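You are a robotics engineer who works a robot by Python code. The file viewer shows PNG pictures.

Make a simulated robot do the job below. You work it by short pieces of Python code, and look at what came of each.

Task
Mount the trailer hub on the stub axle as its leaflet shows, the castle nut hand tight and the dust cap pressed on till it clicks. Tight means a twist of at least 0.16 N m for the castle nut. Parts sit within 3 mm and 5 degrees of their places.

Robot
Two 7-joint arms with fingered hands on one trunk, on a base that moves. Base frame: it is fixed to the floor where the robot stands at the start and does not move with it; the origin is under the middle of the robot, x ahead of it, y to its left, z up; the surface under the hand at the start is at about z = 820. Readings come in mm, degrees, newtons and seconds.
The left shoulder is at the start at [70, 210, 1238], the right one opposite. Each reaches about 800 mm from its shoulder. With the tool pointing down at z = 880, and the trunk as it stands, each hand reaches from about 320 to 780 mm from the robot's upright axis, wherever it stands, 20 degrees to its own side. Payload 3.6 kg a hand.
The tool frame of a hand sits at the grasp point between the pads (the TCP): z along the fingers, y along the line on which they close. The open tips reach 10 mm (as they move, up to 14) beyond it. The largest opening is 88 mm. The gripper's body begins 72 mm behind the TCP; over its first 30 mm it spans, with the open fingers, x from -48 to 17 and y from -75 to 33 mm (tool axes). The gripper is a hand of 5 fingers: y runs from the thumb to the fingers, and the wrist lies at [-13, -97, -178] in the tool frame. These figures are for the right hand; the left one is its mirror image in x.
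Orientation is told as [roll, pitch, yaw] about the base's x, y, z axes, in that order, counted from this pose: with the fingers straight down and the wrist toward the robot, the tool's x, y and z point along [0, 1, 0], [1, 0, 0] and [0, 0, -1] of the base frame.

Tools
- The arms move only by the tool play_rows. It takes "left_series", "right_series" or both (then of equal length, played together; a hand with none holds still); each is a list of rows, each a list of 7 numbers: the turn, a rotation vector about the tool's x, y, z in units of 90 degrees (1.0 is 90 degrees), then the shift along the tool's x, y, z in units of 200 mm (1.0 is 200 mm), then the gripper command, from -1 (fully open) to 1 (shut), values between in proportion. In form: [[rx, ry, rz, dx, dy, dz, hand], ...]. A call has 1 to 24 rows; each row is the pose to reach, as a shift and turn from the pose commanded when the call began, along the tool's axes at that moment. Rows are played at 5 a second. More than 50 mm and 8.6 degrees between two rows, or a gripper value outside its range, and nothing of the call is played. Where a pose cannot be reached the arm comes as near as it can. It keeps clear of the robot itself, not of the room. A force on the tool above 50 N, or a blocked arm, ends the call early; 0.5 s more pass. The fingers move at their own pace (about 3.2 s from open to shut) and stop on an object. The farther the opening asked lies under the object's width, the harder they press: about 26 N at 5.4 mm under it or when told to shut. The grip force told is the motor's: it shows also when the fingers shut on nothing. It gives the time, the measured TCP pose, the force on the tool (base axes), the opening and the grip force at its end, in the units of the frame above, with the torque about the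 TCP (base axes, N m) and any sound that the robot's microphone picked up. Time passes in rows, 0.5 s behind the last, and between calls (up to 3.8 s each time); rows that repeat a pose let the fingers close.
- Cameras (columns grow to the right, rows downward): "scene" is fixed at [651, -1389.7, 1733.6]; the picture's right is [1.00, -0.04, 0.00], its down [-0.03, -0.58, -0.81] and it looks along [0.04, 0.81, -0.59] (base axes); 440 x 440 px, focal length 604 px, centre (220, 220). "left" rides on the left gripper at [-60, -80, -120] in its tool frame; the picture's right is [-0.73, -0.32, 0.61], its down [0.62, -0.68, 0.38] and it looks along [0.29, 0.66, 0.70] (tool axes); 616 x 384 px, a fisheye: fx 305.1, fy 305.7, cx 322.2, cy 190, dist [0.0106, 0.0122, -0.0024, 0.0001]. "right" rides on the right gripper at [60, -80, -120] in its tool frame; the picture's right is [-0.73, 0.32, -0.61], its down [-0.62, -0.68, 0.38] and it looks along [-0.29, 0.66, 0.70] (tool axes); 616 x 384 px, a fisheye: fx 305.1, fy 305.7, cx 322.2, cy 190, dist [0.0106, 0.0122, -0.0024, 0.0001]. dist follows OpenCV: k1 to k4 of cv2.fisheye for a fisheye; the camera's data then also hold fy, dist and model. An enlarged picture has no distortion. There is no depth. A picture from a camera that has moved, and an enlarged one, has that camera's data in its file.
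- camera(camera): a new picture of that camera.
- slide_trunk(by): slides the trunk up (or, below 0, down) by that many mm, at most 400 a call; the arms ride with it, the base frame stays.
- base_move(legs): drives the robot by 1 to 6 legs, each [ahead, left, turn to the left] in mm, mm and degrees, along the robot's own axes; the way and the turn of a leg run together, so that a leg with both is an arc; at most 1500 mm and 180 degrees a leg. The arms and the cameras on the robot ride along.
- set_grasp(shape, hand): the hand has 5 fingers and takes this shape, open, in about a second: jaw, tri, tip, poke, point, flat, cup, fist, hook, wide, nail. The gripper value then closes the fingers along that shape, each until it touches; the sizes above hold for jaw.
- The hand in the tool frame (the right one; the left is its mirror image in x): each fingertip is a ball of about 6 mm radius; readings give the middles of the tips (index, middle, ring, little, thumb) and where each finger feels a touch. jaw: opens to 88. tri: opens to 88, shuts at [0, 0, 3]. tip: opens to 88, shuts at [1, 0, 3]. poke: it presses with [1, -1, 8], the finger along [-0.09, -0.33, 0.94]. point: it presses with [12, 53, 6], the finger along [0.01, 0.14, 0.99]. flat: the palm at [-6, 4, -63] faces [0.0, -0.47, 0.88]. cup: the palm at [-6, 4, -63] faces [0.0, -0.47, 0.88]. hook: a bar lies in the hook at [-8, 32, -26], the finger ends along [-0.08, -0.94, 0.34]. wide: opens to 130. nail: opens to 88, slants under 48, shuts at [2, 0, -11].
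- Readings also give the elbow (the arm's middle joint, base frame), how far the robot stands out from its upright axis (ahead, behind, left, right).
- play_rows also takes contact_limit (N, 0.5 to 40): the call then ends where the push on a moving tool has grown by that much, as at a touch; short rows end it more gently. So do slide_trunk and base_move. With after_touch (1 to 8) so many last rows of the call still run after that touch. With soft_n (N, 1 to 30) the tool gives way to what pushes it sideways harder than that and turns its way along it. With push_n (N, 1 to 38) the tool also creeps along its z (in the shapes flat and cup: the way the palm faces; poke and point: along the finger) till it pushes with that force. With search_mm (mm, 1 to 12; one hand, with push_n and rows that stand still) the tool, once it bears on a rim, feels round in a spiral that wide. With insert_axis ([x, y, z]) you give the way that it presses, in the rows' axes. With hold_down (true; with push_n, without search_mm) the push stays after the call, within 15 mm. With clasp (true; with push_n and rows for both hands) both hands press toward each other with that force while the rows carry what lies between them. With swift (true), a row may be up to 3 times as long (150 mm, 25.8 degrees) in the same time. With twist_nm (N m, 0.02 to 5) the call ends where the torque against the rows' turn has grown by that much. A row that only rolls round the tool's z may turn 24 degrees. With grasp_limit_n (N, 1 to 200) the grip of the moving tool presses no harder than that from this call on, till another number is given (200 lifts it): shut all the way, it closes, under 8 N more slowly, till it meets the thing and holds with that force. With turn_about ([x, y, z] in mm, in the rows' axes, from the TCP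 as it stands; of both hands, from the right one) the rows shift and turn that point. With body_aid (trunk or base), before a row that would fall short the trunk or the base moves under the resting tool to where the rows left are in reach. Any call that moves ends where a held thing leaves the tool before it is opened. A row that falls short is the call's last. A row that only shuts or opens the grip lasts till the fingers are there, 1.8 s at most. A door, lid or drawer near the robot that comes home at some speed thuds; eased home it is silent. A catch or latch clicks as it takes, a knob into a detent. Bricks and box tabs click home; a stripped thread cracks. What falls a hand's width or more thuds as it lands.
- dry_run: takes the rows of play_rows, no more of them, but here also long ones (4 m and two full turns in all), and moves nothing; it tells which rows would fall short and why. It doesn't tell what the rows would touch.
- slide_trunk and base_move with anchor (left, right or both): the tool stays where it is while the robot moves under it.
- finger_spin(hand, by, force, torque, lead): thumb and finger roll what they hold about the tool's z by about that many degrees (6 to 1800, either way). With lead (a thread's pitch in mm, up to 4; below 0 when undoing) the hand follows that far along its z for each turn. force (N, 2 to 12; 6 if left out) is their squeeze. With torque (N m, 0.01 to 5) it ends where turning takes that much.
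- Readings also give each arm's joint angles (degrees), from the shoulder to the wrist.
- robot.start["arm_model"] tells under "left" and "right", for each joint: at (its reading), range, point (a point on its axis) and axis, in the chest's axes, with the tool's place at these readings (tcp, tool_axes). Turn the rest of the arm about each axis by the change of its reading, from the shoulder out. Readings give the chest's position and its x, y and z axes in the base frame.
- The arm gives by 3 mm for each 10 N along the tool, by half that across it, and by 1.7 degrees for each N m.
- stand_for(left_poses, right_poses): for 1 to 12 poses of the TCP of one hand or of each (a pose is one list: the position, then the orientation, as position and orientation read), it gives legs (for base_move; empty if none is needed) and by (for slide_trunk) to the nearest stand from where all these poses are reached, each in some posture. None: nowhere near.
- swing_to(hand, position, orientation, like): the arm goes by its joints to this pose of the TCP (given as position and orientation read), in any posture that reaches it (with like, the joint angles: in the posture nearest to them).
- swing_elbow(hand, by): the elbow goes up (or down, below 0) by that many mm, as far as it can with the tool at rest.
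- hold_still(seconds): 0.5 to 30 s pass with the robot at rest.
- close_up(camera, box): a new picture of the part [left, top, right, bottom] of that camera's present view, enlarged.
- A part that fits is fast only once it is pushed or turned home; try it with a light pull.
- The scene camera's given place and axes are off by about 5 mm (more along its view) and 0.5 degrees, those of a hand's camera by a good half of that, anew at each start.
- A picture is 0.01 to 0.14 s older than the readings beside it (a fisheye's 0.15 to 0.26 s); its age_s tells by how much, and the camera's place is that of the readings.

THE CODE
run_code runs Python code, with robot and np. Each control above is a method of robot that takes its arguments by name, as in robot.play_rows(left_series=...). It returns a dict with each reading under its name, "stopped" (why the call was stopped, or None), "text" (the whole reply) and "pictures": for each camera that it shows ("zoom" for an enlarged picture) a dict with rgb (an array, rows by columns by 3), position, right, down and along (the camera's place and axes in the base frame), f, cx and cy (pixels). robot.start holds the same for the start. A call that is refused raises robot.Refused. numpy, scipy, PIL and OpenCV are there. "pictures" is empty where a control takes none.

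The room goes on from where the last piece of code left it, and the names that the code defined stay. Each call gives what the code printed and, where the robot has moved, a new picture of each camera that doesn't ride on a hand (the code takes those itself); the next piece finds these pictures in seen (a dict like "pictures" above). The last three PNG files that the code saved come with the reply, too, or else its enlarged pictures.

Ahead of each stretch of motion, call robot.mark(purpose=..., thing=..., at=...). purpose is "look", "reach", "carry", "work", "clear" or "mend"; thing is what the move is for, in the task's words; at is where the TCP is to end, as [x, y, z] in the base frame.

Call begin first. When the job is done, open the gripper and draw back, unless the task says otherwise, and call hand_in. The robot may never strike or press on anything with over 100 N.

Request:
begin()

```text
The code runs in /workdir/runs/start0.
clock: 0.0
left_position: [476.7, 104.9, 1178.1]
left_orientation: [0.0, 0.2, -0.1]
left_wrist_force: [-0.5, -0.4, 0.6]
left_wrist_torque: [-0.01, 0.02, 0.0]
left_opening: 87.7
left_gripper_force: 0.0
left_shape: jaw
left_fingertips: [[-5.5, 47.9, 1.9], [8.6, 50.3, 3.7], [23.2, 50.2, -0.1], [36.5, 47.5, -16.6], [-0.1, -49.9, 1.0]]
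left_joint angles: [119.1, 42.6, -99.0, 121.7, 77.3, -80.9, 80.5]
left_elbow: [288.4, 395.9, 1355.8]
right_position: [501.2, -267.6, 1161.8]
right_orientation: [0.2, -0.2, 0.0]
right_wrist_force: [-0.2, -0.4, -0.4]
right_wrist_torque: [-0.01, -0.03, 0.0]
right_opening: 87.6
right_gripper_force: 0.0
right_shape: jaw
right_fingertips: [[4.9, 49.1, 1.5], [-9.0, 49.7, 3.4], [-23.8, 49.8, 0.4], [-35.8, 47.5, -15.3], [0.7, -50.1, 0.9]]
right_joint angles: [-18.5, 133.6, 19.1, 119.1, 92.4, -41.0, 56.6]
right_elbow: [164.7, -426.7, 1439.0]
trunk travel left (down, up): [-774.0, 166.0]
robot x, y, heading: [-2.0, 0.8, -0.3]
stands out: [565.0, 267.0, 462.0, 505.0]
chest position: [1.3, -0.4, 1239.2]
chest axes: [[1.0, 0.0, -0.0025], [0.0, 1.0, 0.0004], [0.0025, -0.0004, 1.0]]
at 0 s; pictures: scene
```

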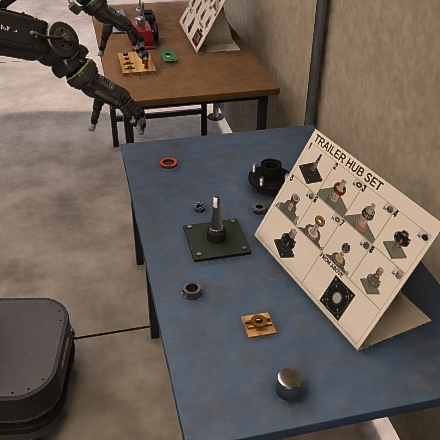

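```python
from PIL import Image
import json
def save(p,name):
    Image.fromarray(np.asarray(p['rgb']).astype(np.uint8)).save(name)
print(robot.start.keys())
print(robot.start['arm_model'])
r=robot.close_up(camera='scene',box=[250,120,440,350])
print(r['text'])
z=r['pictures']['zoom']; print({k:v for k,v in z.items() if k!='rgb'}, z['rgb'].shape)
save(z,'leaf.png')
for c in ['left','right']:
    r=robot.camera(camera=c); save(r['pictures'][c],c+'.png'); print({k:v for k,v in r['pictures'][c].items() if k!='rgb'})
```

```text
dict_keys(['stopped', 'text', 'clock', 'left_position', 'left_orientation', 'left_wrist_force', 'left_wrist_torque', 'left_opening', 'left_gripper_force', 'left_shape', 'left_fingertips', 'left_joint angles', 'left_elbow', 'right_position', 'right_orientation', 'right_wrist_force', 'right_wrist_torque', 'right_opening', 'right_gripper_force', 'right_shape', 'right_fingertips', 'right_joint angles', 'right_elbow', 'trunk travel left (down, up)', 'robot x, y, heading', 'stands out', 'chest position', 'chest axes', 'pictures', 'arm_model'])
{'left': {'at': [119.15, 42.64, -99.04, 121.72, 77.31, -80.93, 80.55], 'range': [[-66.0, 170.0], [-23.0, 147.0], [-147.0, 147.0], [2.0, 144.0], [-164.0, 164.0], [-81.0, 81.0], [-172.0, 172.0]], 'point': [[66.9, 142.9, 0.3], [66.9, 210.8, 0.2], [126.0, 273.1, 33.3], [283.0, 397.5, 116.1], [329.9, 312.4, 125.4], [374.3, 119.5, 120.0], [407.6, 119.5, 76.2]], 'axis': [[0.0, -1.0, 0.0004], [-0.4892, 0.0004, 0.8722], [-0.6416, -0.6776, -0.3596], [0.3903, 0.1152, -0.9135], [-0.2244, 0.9741, 0.027], [-0.7854, -0.1644, -0.5967], [-0.605, 0.0003, 0.7962]], 'slides': [False, False, False, False, False, False, False], 'tcp': [471.9, 106.8, -57.4], 'tool_axes': [[0.0001, 1.0, -0.0003], [1.0, -0.0001, 0.004], [0.004, -0.0003, -1.0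]]}, 'right': {'at': [-18.46, 133.58, 19.14, 119.11, 92.39, -41.05, 56.64], 'range': [[-66.0, 170.0], [-23.0, 147.0], [-147.0, 147.0], [2.0, 144.0], [-164.0, 164.0], [-81.0, 81.0], [-172.0, 172.0]], 'point': [[66.9, -141.9, 0.4], [66.9, -209.8, 0.4], [86.9, -276.4, 60.7], [161.7, -425.4, 199.2], [250.2, -389.3, 179.3], [397.5, -280.5, 103.8], [430.8, -280.4, 60.1]], 'axis': [[0.0, -1.0, 0.0004], [-0.9493, 0.0001, 0.3143], [0.2167, -0.7241, 0.6547], [-0.0961, 0.6516, 0.7525], [0.7434, 0.5497, -0.381], [0.6653, -0.5495, 0.5054], [0.6056, 0.0013, -0.7958]], 'slides': [False, False, False, False, False, False, False], 'tcp': [495.2, -267.6, -73.5], 'tool_axes': [[-0.0012, 1.0, 0.0008], [1.0, 0.0012, 0.0047], [0.0047, 0.0008, -1.0]]}}
1.91 times; it has an f, cx and cy of its own
{'position': array([  651. , -1389.7,  1733.6]), 'right': array([ 0.9991, -0.0433,  0.    ]), 'down': array([-0.0253, -0.5849, -0.8107]), 'along': array([ 0.0351,  0.81  , -0.5854]), 'f': 1156.3, 'cx': 19.1, 'cy': 191.3, 'age_s': 0.099} (440, 440, 3)
{'position': array([ 398.6,   45.4, 1298.9]), 'right': array([-0.3242, -0.7263, -0.6061]), 'down': array([-0.6812,  0.6239, -0.3831]), 'along': array([ 0.6563,  0.2887, -0.697 ]), 'f': 305.1, 'cx': 322.2, 'cy': 190.0, 'fy': 305.7, 'dist': array([ 0.0106,  0.0122, -0.0024,  0.0001]), 'model': 'fisheye', 'age_s': 0.24}
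{'position': array([ 421. , -210. , 1281.2]), 'right': array([ 0.3248, -0.7269,  0.6051]), 'down': array([-0.6803, -0.624 , -0.3843]), 'along': array([ 0.657 , -0.2868, -0.6972]), 'f': 305.1, 'cx': 322.2, 'cy': 190.0, 'fy': 305.7, 'dist': array([ 0.0106,  0.0122, -0.0024,  0.0001]), 'model': 'fisheye', 'age_s': 0.224}
at 0 s; pictures: leaf.png, left.png, right.png
```

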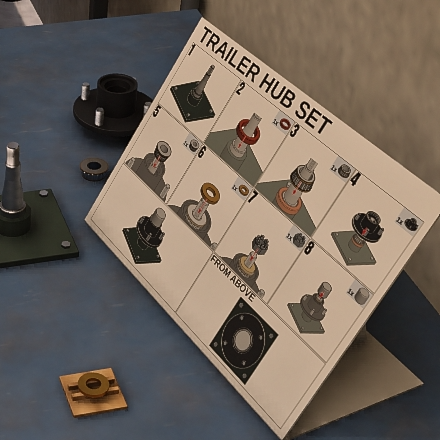

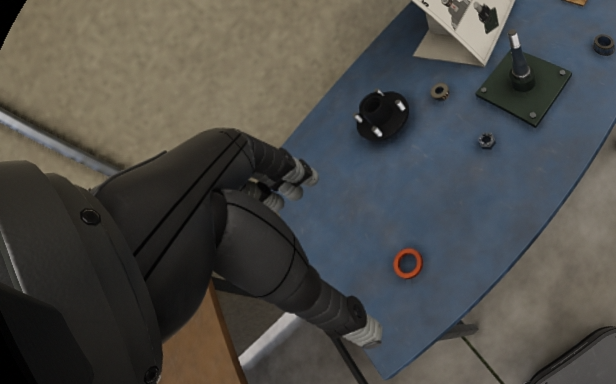

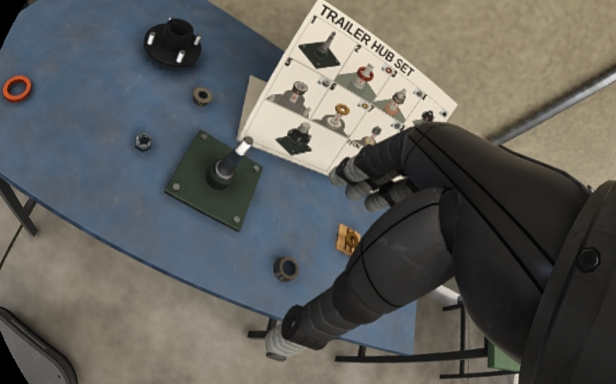

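```python
def zoom(cam,box,name=None,scale=2):
    r=robot.close_up(camera=cam,box=box)
    z=r['pictures']['zoom']
    if name:
        im=Image.fromarray(np.asarray(z['rgb']).astype(np.uint8))
        im=im.resize((int(im.width*scale),int(im.height*scale)),Image.LANCZOS); im.save(name)
    return z
zoom('scene',[292,145,366,219],'a.png')
zoom('scene',[346,180,430,264],'b.png')
zoom('scene',[265,175,349,259],'c.png')
```

```text
at 0 s; pictures: a.png, b.png, c.png
```

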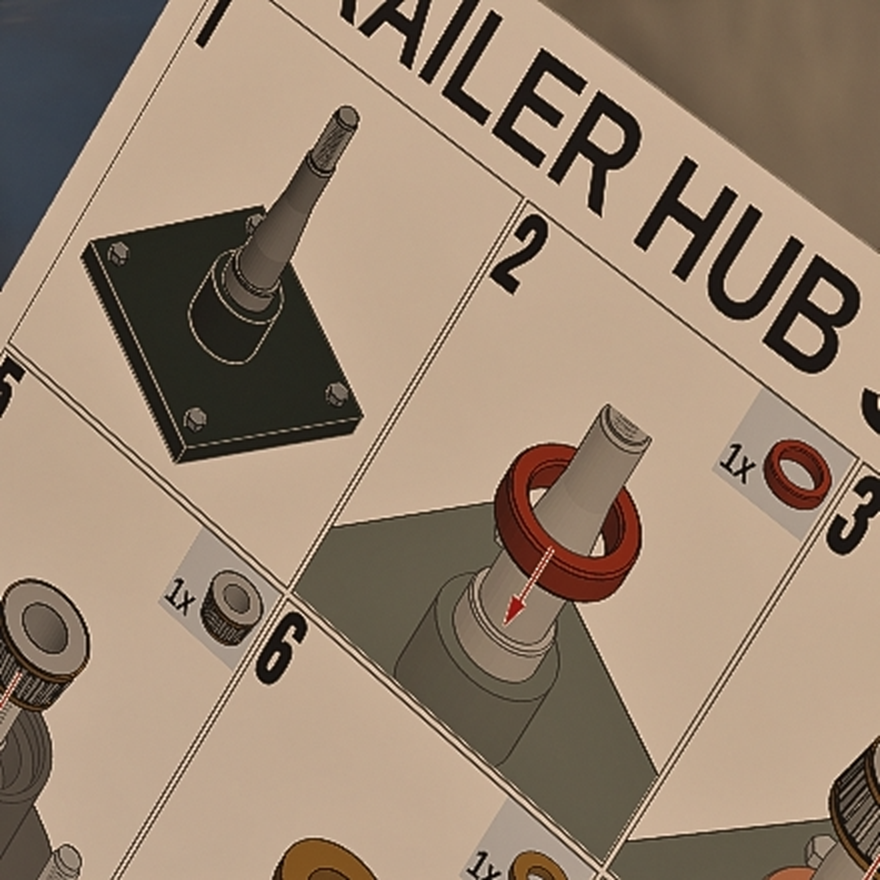

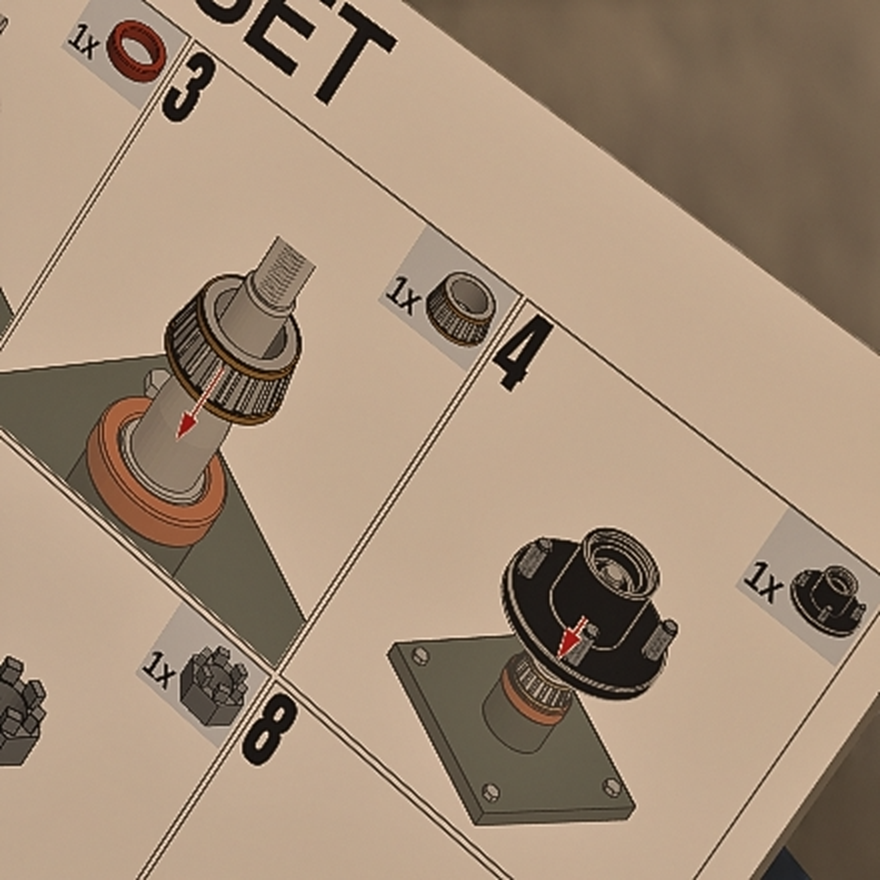

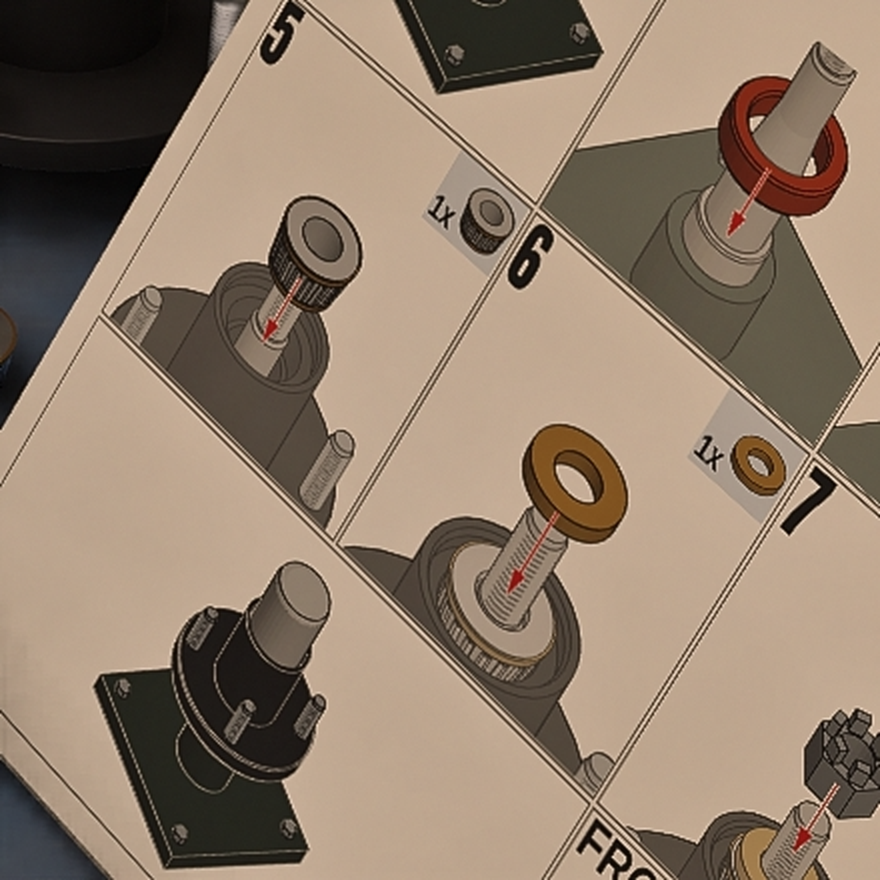

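```python
zoom('scene',[320,220,410,310],'a.png')
zoom('scene',[300,250,374,324],'b.png')
z=zoom('right',[260,0,460,180],'c.png',1.7); print(z['rgb'].shape)
```

```text
(616, 616, 3)
at 0 s; pictures: a.png, b.png, c.png
```

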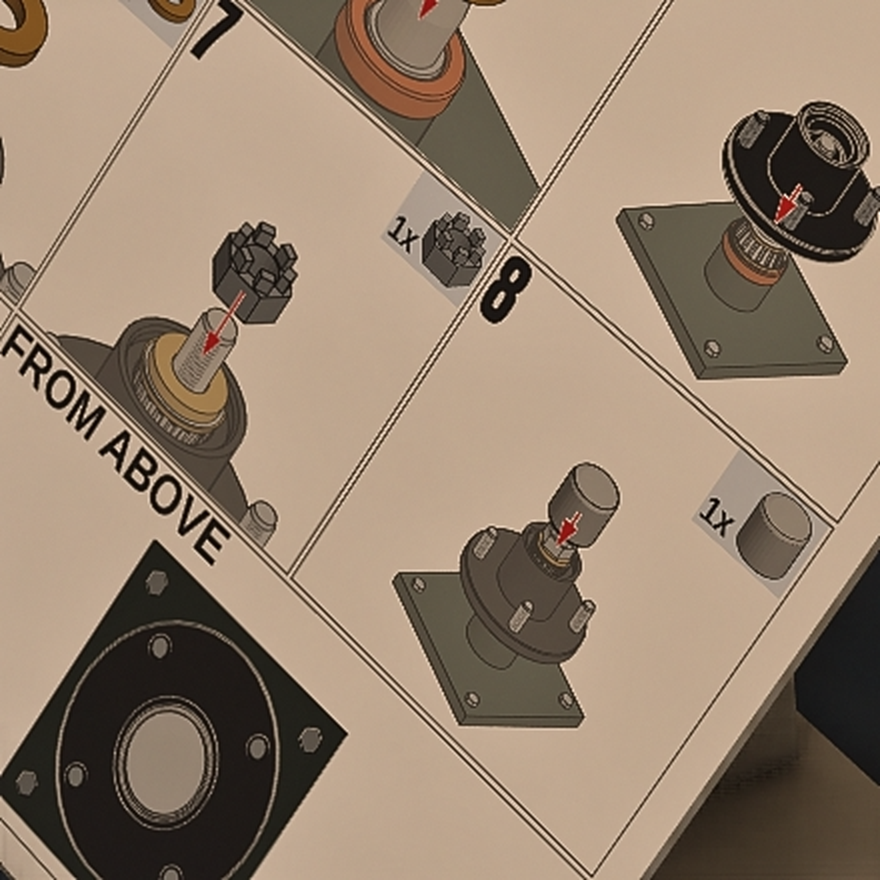

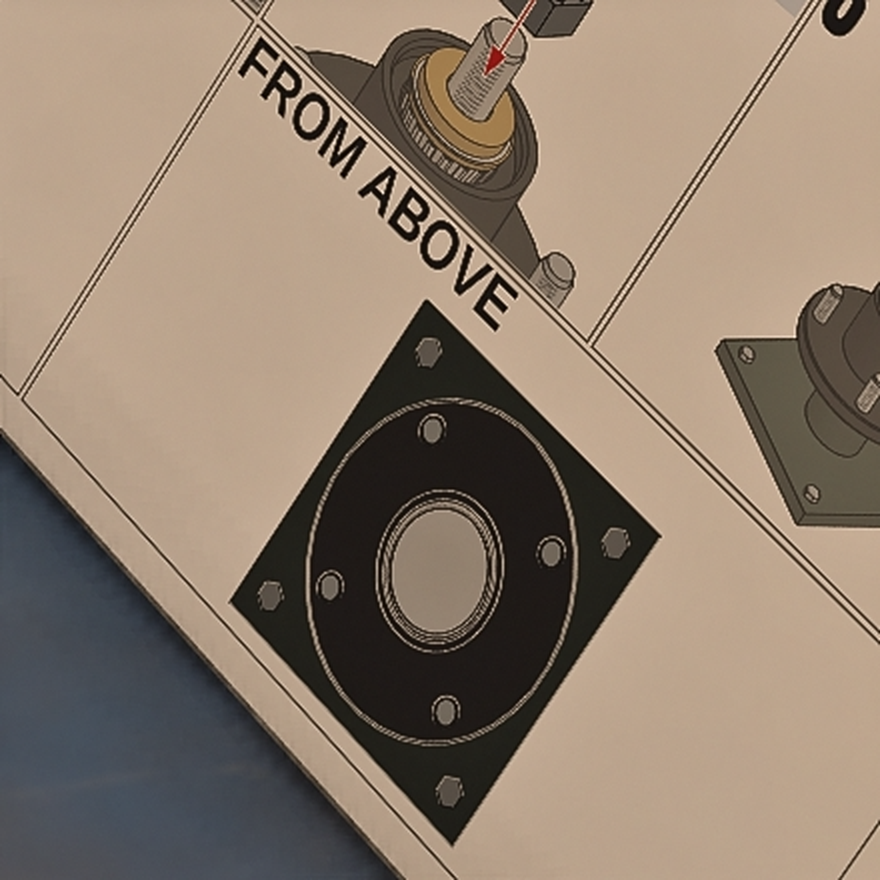

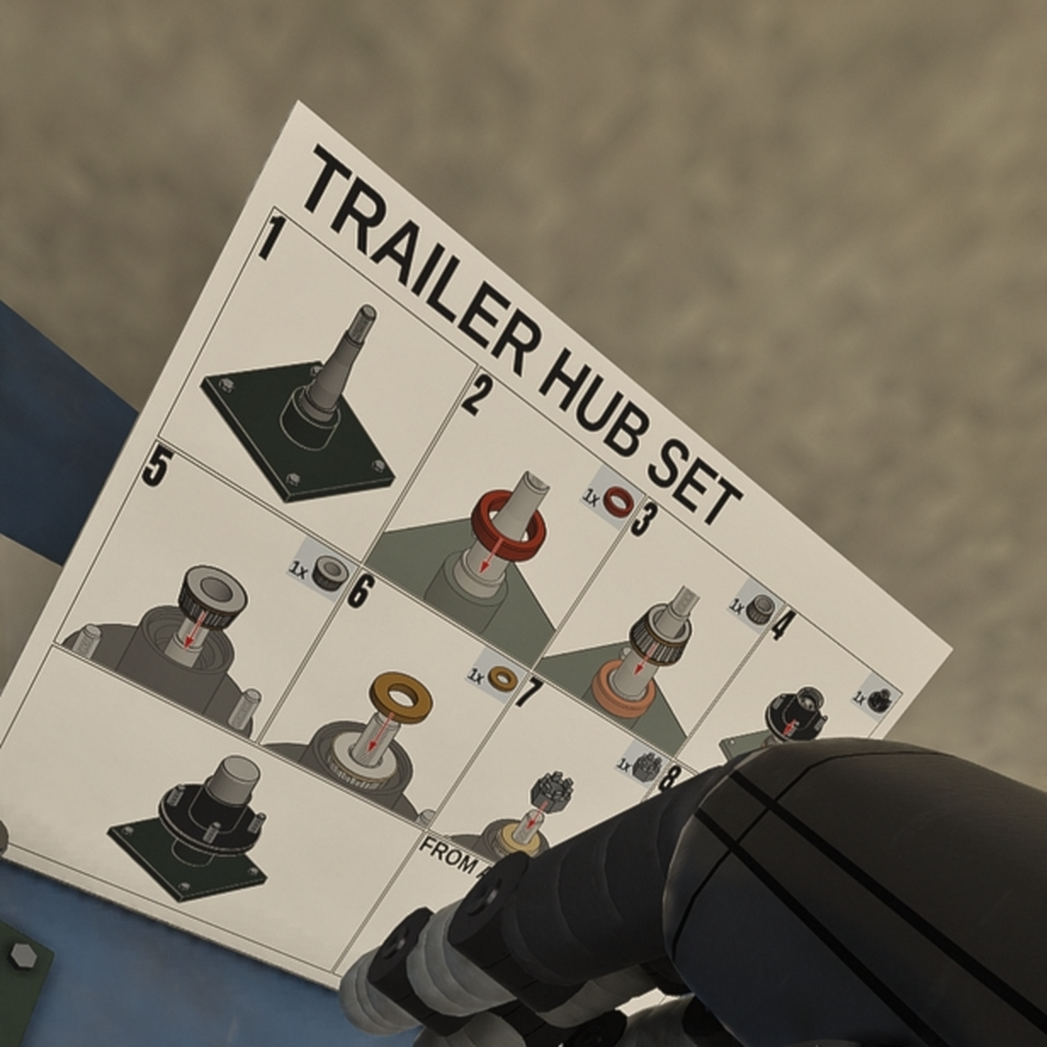

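```python
Z={}
Z['s_axle']=zoom('scene',[180,190,254,264],'a.png')
Z['s_hub']=zoom('scene',[228,148,302,222],'b.png')
Z['s_seal']=zoom('scene',[145,145,219,219],'c.png')
```

```text
at 0 s; pictures: a.png, b.png, c.png
```

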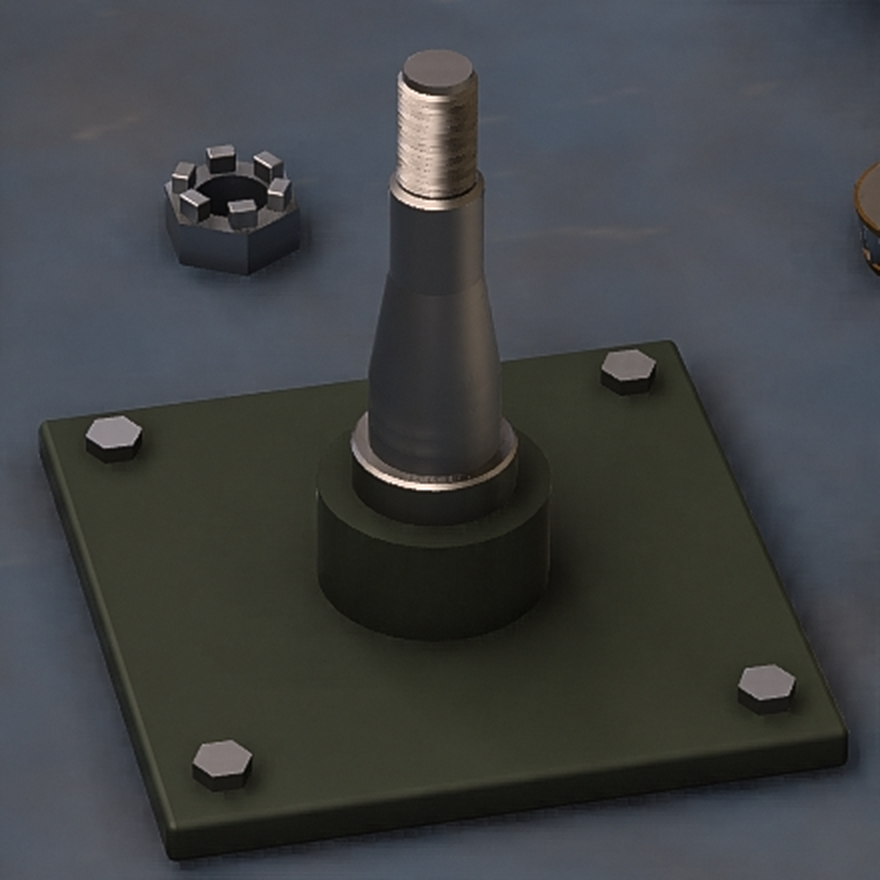

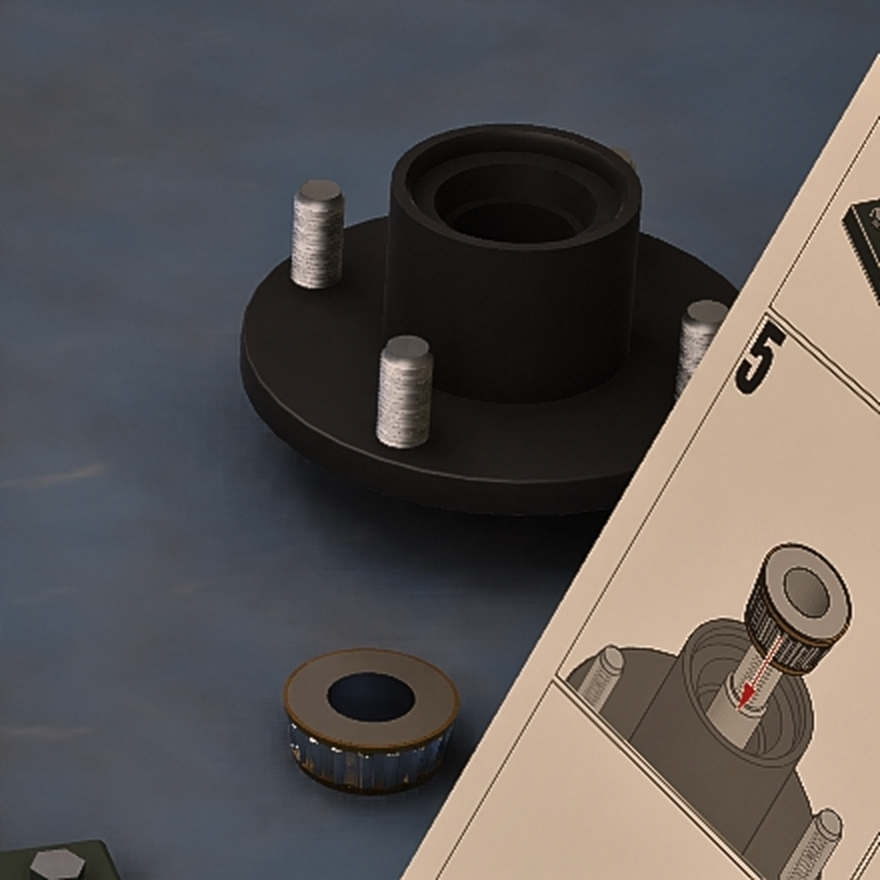

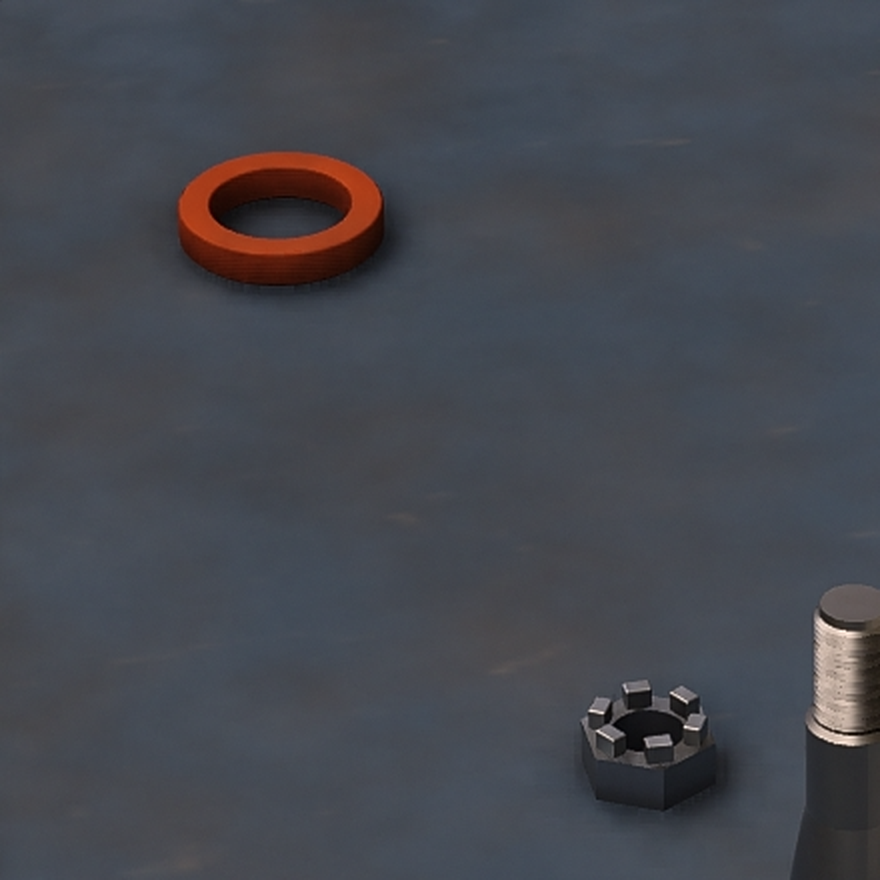

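```python
Z['s_ib']=zoom('scene',[155,255,229,329],'a.png')
Z['s_wash']=zoom('scene',[222,287,296,361],'b.png')
Z['s_cap']=zoom('scene',[252,347,326,421],'c.png')
```

```text
at 0 s; pictures: a.png, b.png, c.png
```

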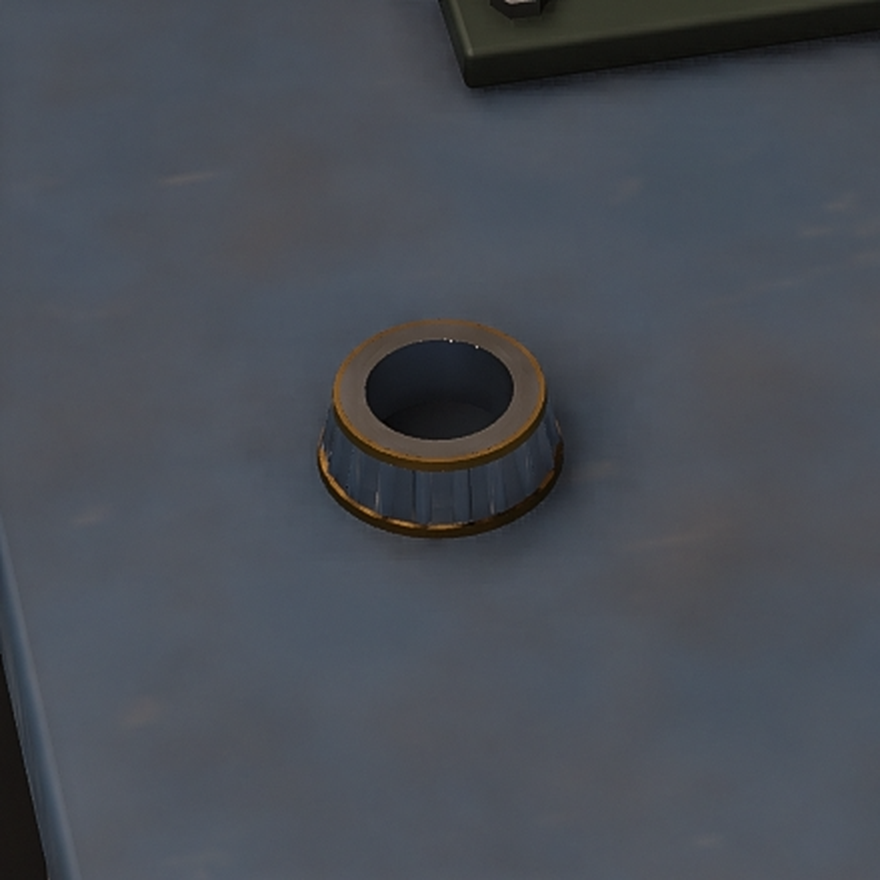

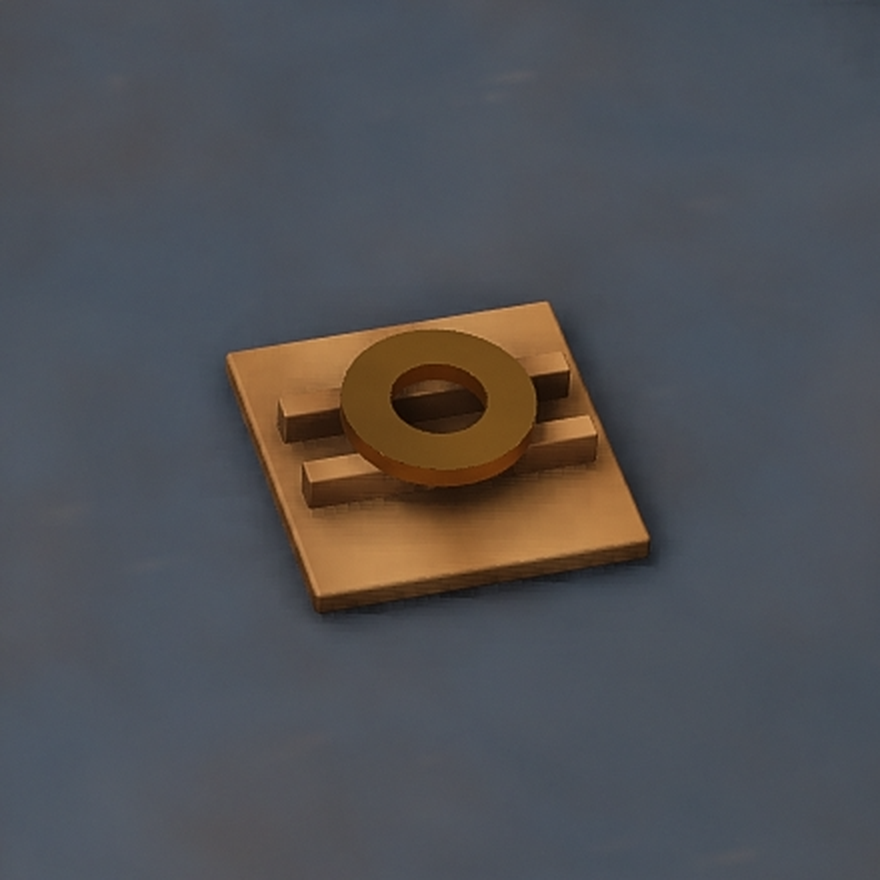

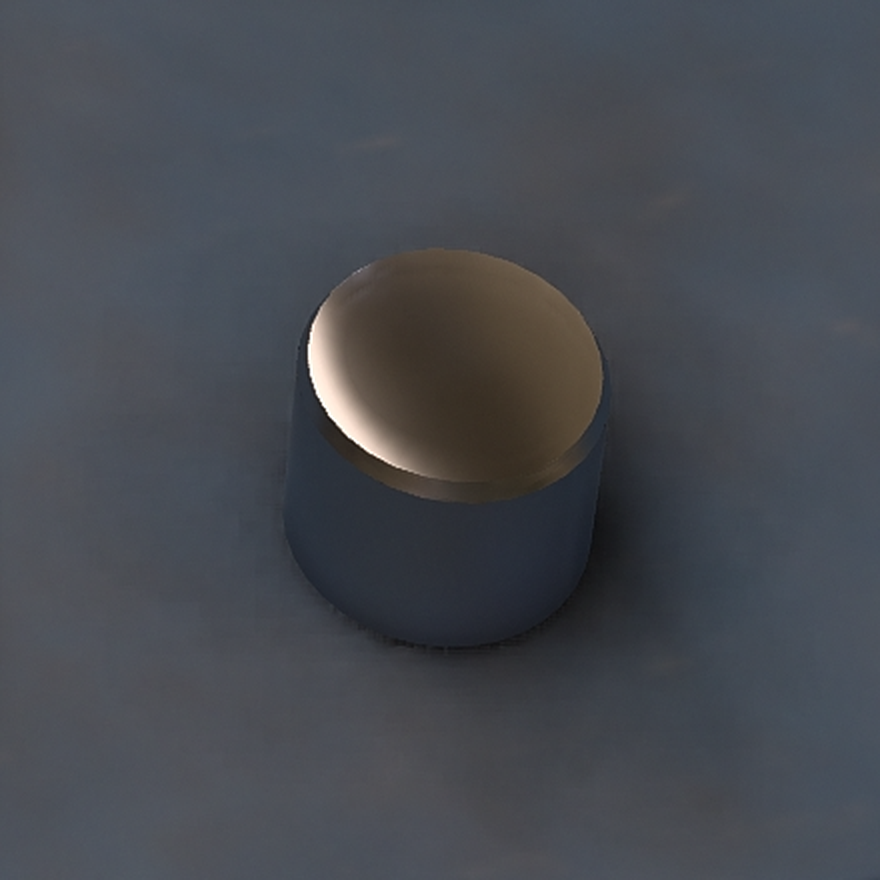

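```python
Z['r_axle']=zoom('right',[160,125,270,235],'a.png',1.5)
Z['l_axle']=zoom('left',[470,22,580,132],'b.png',1.5)
Z['r_hub']=zoom('right',[110,10,250,160],'c.png',1.5)
for k in Z: print(k,{a:b for a,b in Z[k].items() if a!='rgb'})
```

```text
s_axle {'position': array([  651. , -1389.7,  1733.6]), 'right': array([ 0.9991, -0.0433,  0.    ]), 'down': array([-0.0253, -0.5849, -0.8107]), 'along': array([ 0.0351,  0.81  , -0.5854]), 'f': 3594.0, 'cx': 237.8, 'cy': 178.4, 'age_s': 0.099}
s_hub {'position': array([  651. , -1389.7,  1733.6]), 'right': array([ 0.9991, -0.0433,  0.    ]), 'down': array([-0.0253, -0.5849, -0.8107]), 'along': array([ 0.0351,  0.81  , -0.5854]), 'f': 3594.0, 'cx': -47.6, 'cy': 428.1, 'age_s': 0.099}
s_seal {'position': array([  651. , -1389.7,  1733.6]), 'right': array([ 0.9991, -0.0433,  0.    ]), 'down': array([-0.0253, -0.5849, -0.8107]), 'along': array([ 0.0351,  0.81  , -0.5854]), 'f': 3594.0, 'cx': 445.9, 'cy': 445.9, 'age_s': 0.099}
s_ib {'position': array([  651. , -1389.7,  1733.6]), 'right': array([ 0.9991, -0.0433,  0.    ]), 'down': array([-0.0253, -0.5849, -0.8107]), 'along': array([ 0.0351,  0.81  , -0.5854]), 'f': 3594.0, 'cx': 386.5, 'cy': -208.1, 'age_s': 0.099}
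s_wash {'position': array([  651. , -1389.7,  1733.6]), 'right': array([ 0.9991, -0.0433,  0.    ]), 'down': array([-0.0253, -0.5849, -0.8107]), 'along': array([ 0.0351,  0.81  , -0.5854]), 'f': 3594.0, 'cx': -11.9, 'cy': -398.4, 'age_s': 0.099}
s_cap {'position': array([  651. , -1389.7,  1733.6]), 'right': array([ 0.9991, -0.0433,  0.    ]), 'down': array([-0.0253, -0.5849, -0.8107]), 'along': array([ 0.0351,  0.81  , -0.5854]), 'f': 3594.0, 'cx': -190.3, 'cy': -755.1, 'age_s': 0.099}
r_axle {'position': array([ 421. , -210. , 1281.2]), 'right': array([ 0.3248, -0.7269,  0.6051]), 'down': array([-0.6803, -0.624 , -0.3843]), 'along': array([ 0.657 , -0.2868, -0.6972]), 'f': 1459.0, 'cx': 868.1, 'cy': 362.2, 'age_s': 0.224}
l_axle {'position': array([ 398.6,   45.4, 1298.9]), 'right': array([-0.3242, -0.7263, -0.6061]), 'down': array([-0.6812,  0.6239, -0.3831]), 'along': array([ 0.6563,  0.2887, -0.697 ]), 'f': 831.1, 'cx': -441.6, 'cy': 738.2, 'age_s': 0.24}
r_hub {'position': array([ 421. , -210. , 1281.2]), 'right': array([ 0.3248, -0.7269,  0.6051]), 'down': array([-0.6803, -0.624 , -0.3843]), 'along': array([ 0.657 , -0.2868, -0.6972]), 'f': 861.2, 'cx': 824.0, 'cy': 699.7, 'age_s': 0.224}
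at 0 s; pictures: a.png, b.png, c.png
```

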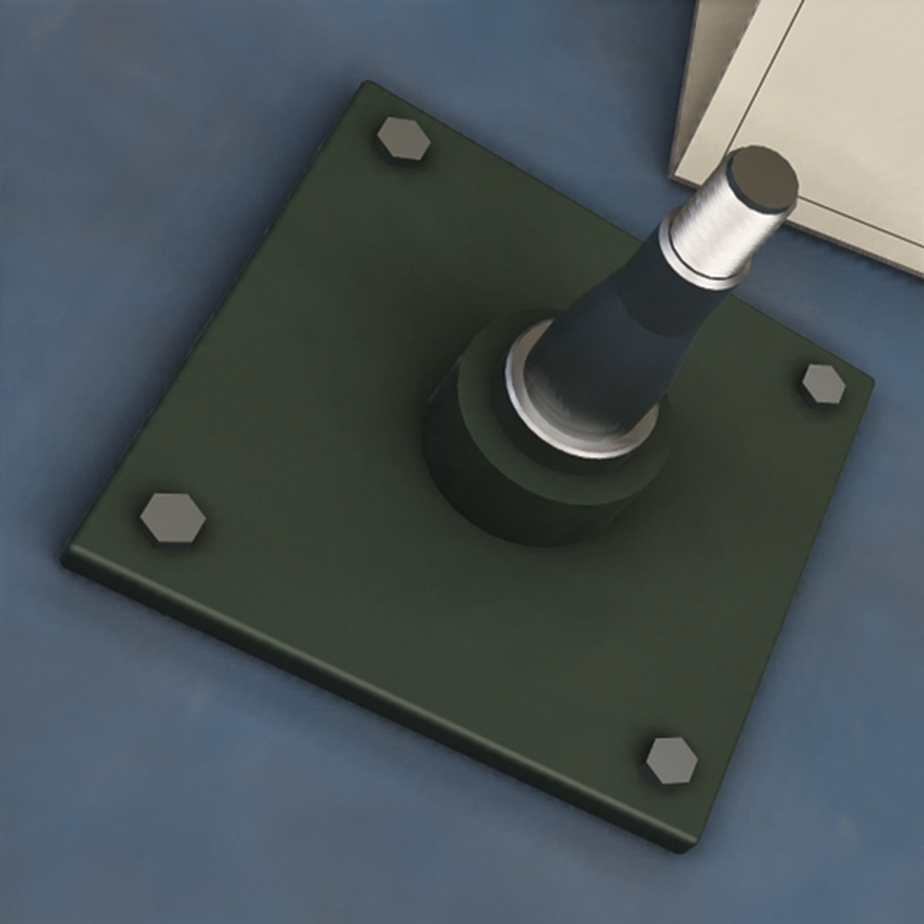

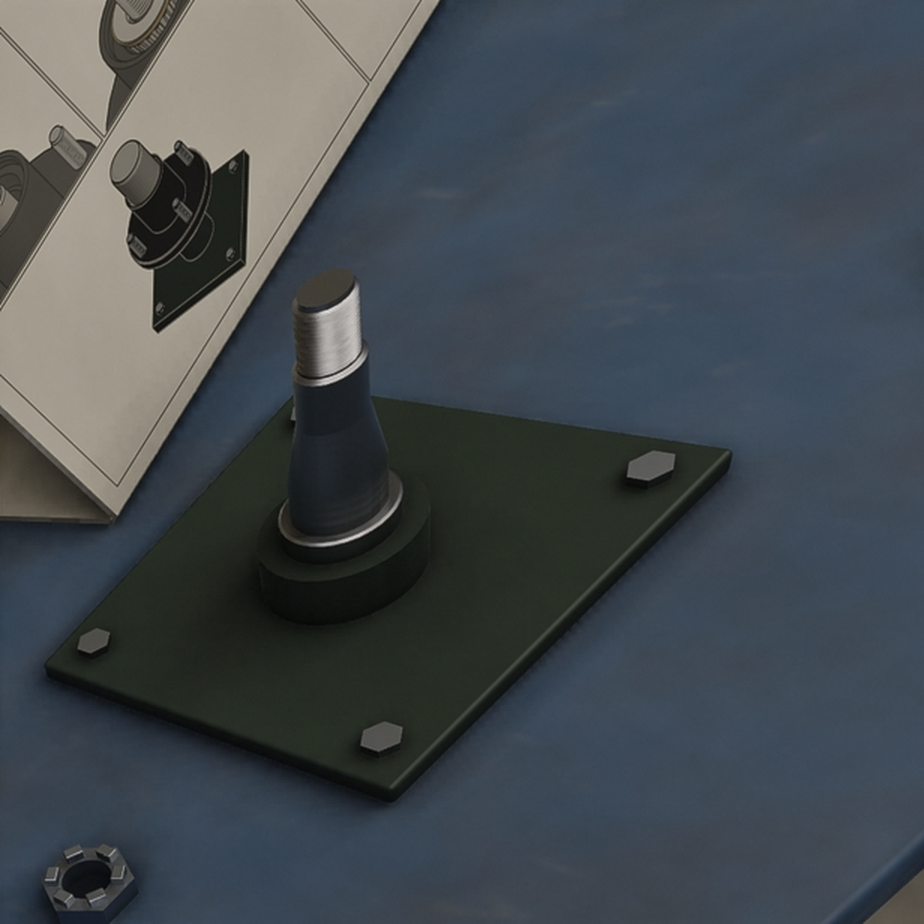

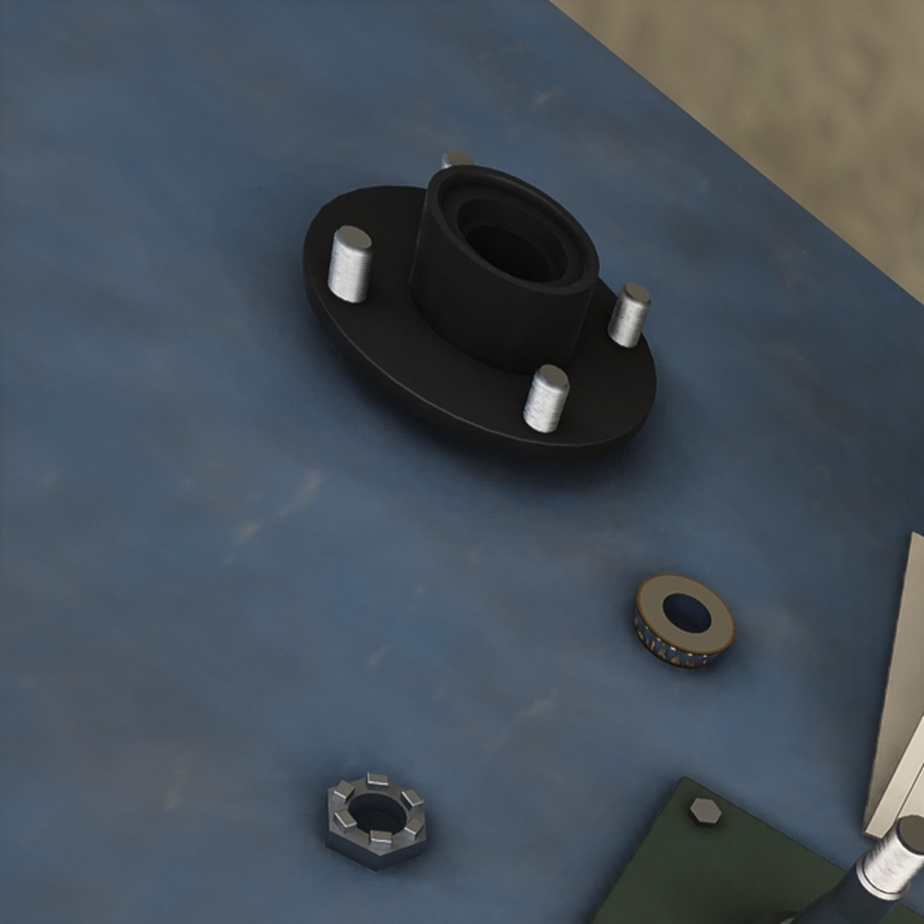

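```python
Z['l_hub']=zoom('left',[350,60,460,170],'a.png',1.5)
Z['l_seal']=zoom('left',[356,212,460,316],'b.png',1.5)
Z['r_ib']=zoom('right',[262,200,372,310],'c.png',1.5)
```

```text
at 0 s; pictures: a.png, b.png, c.png
```

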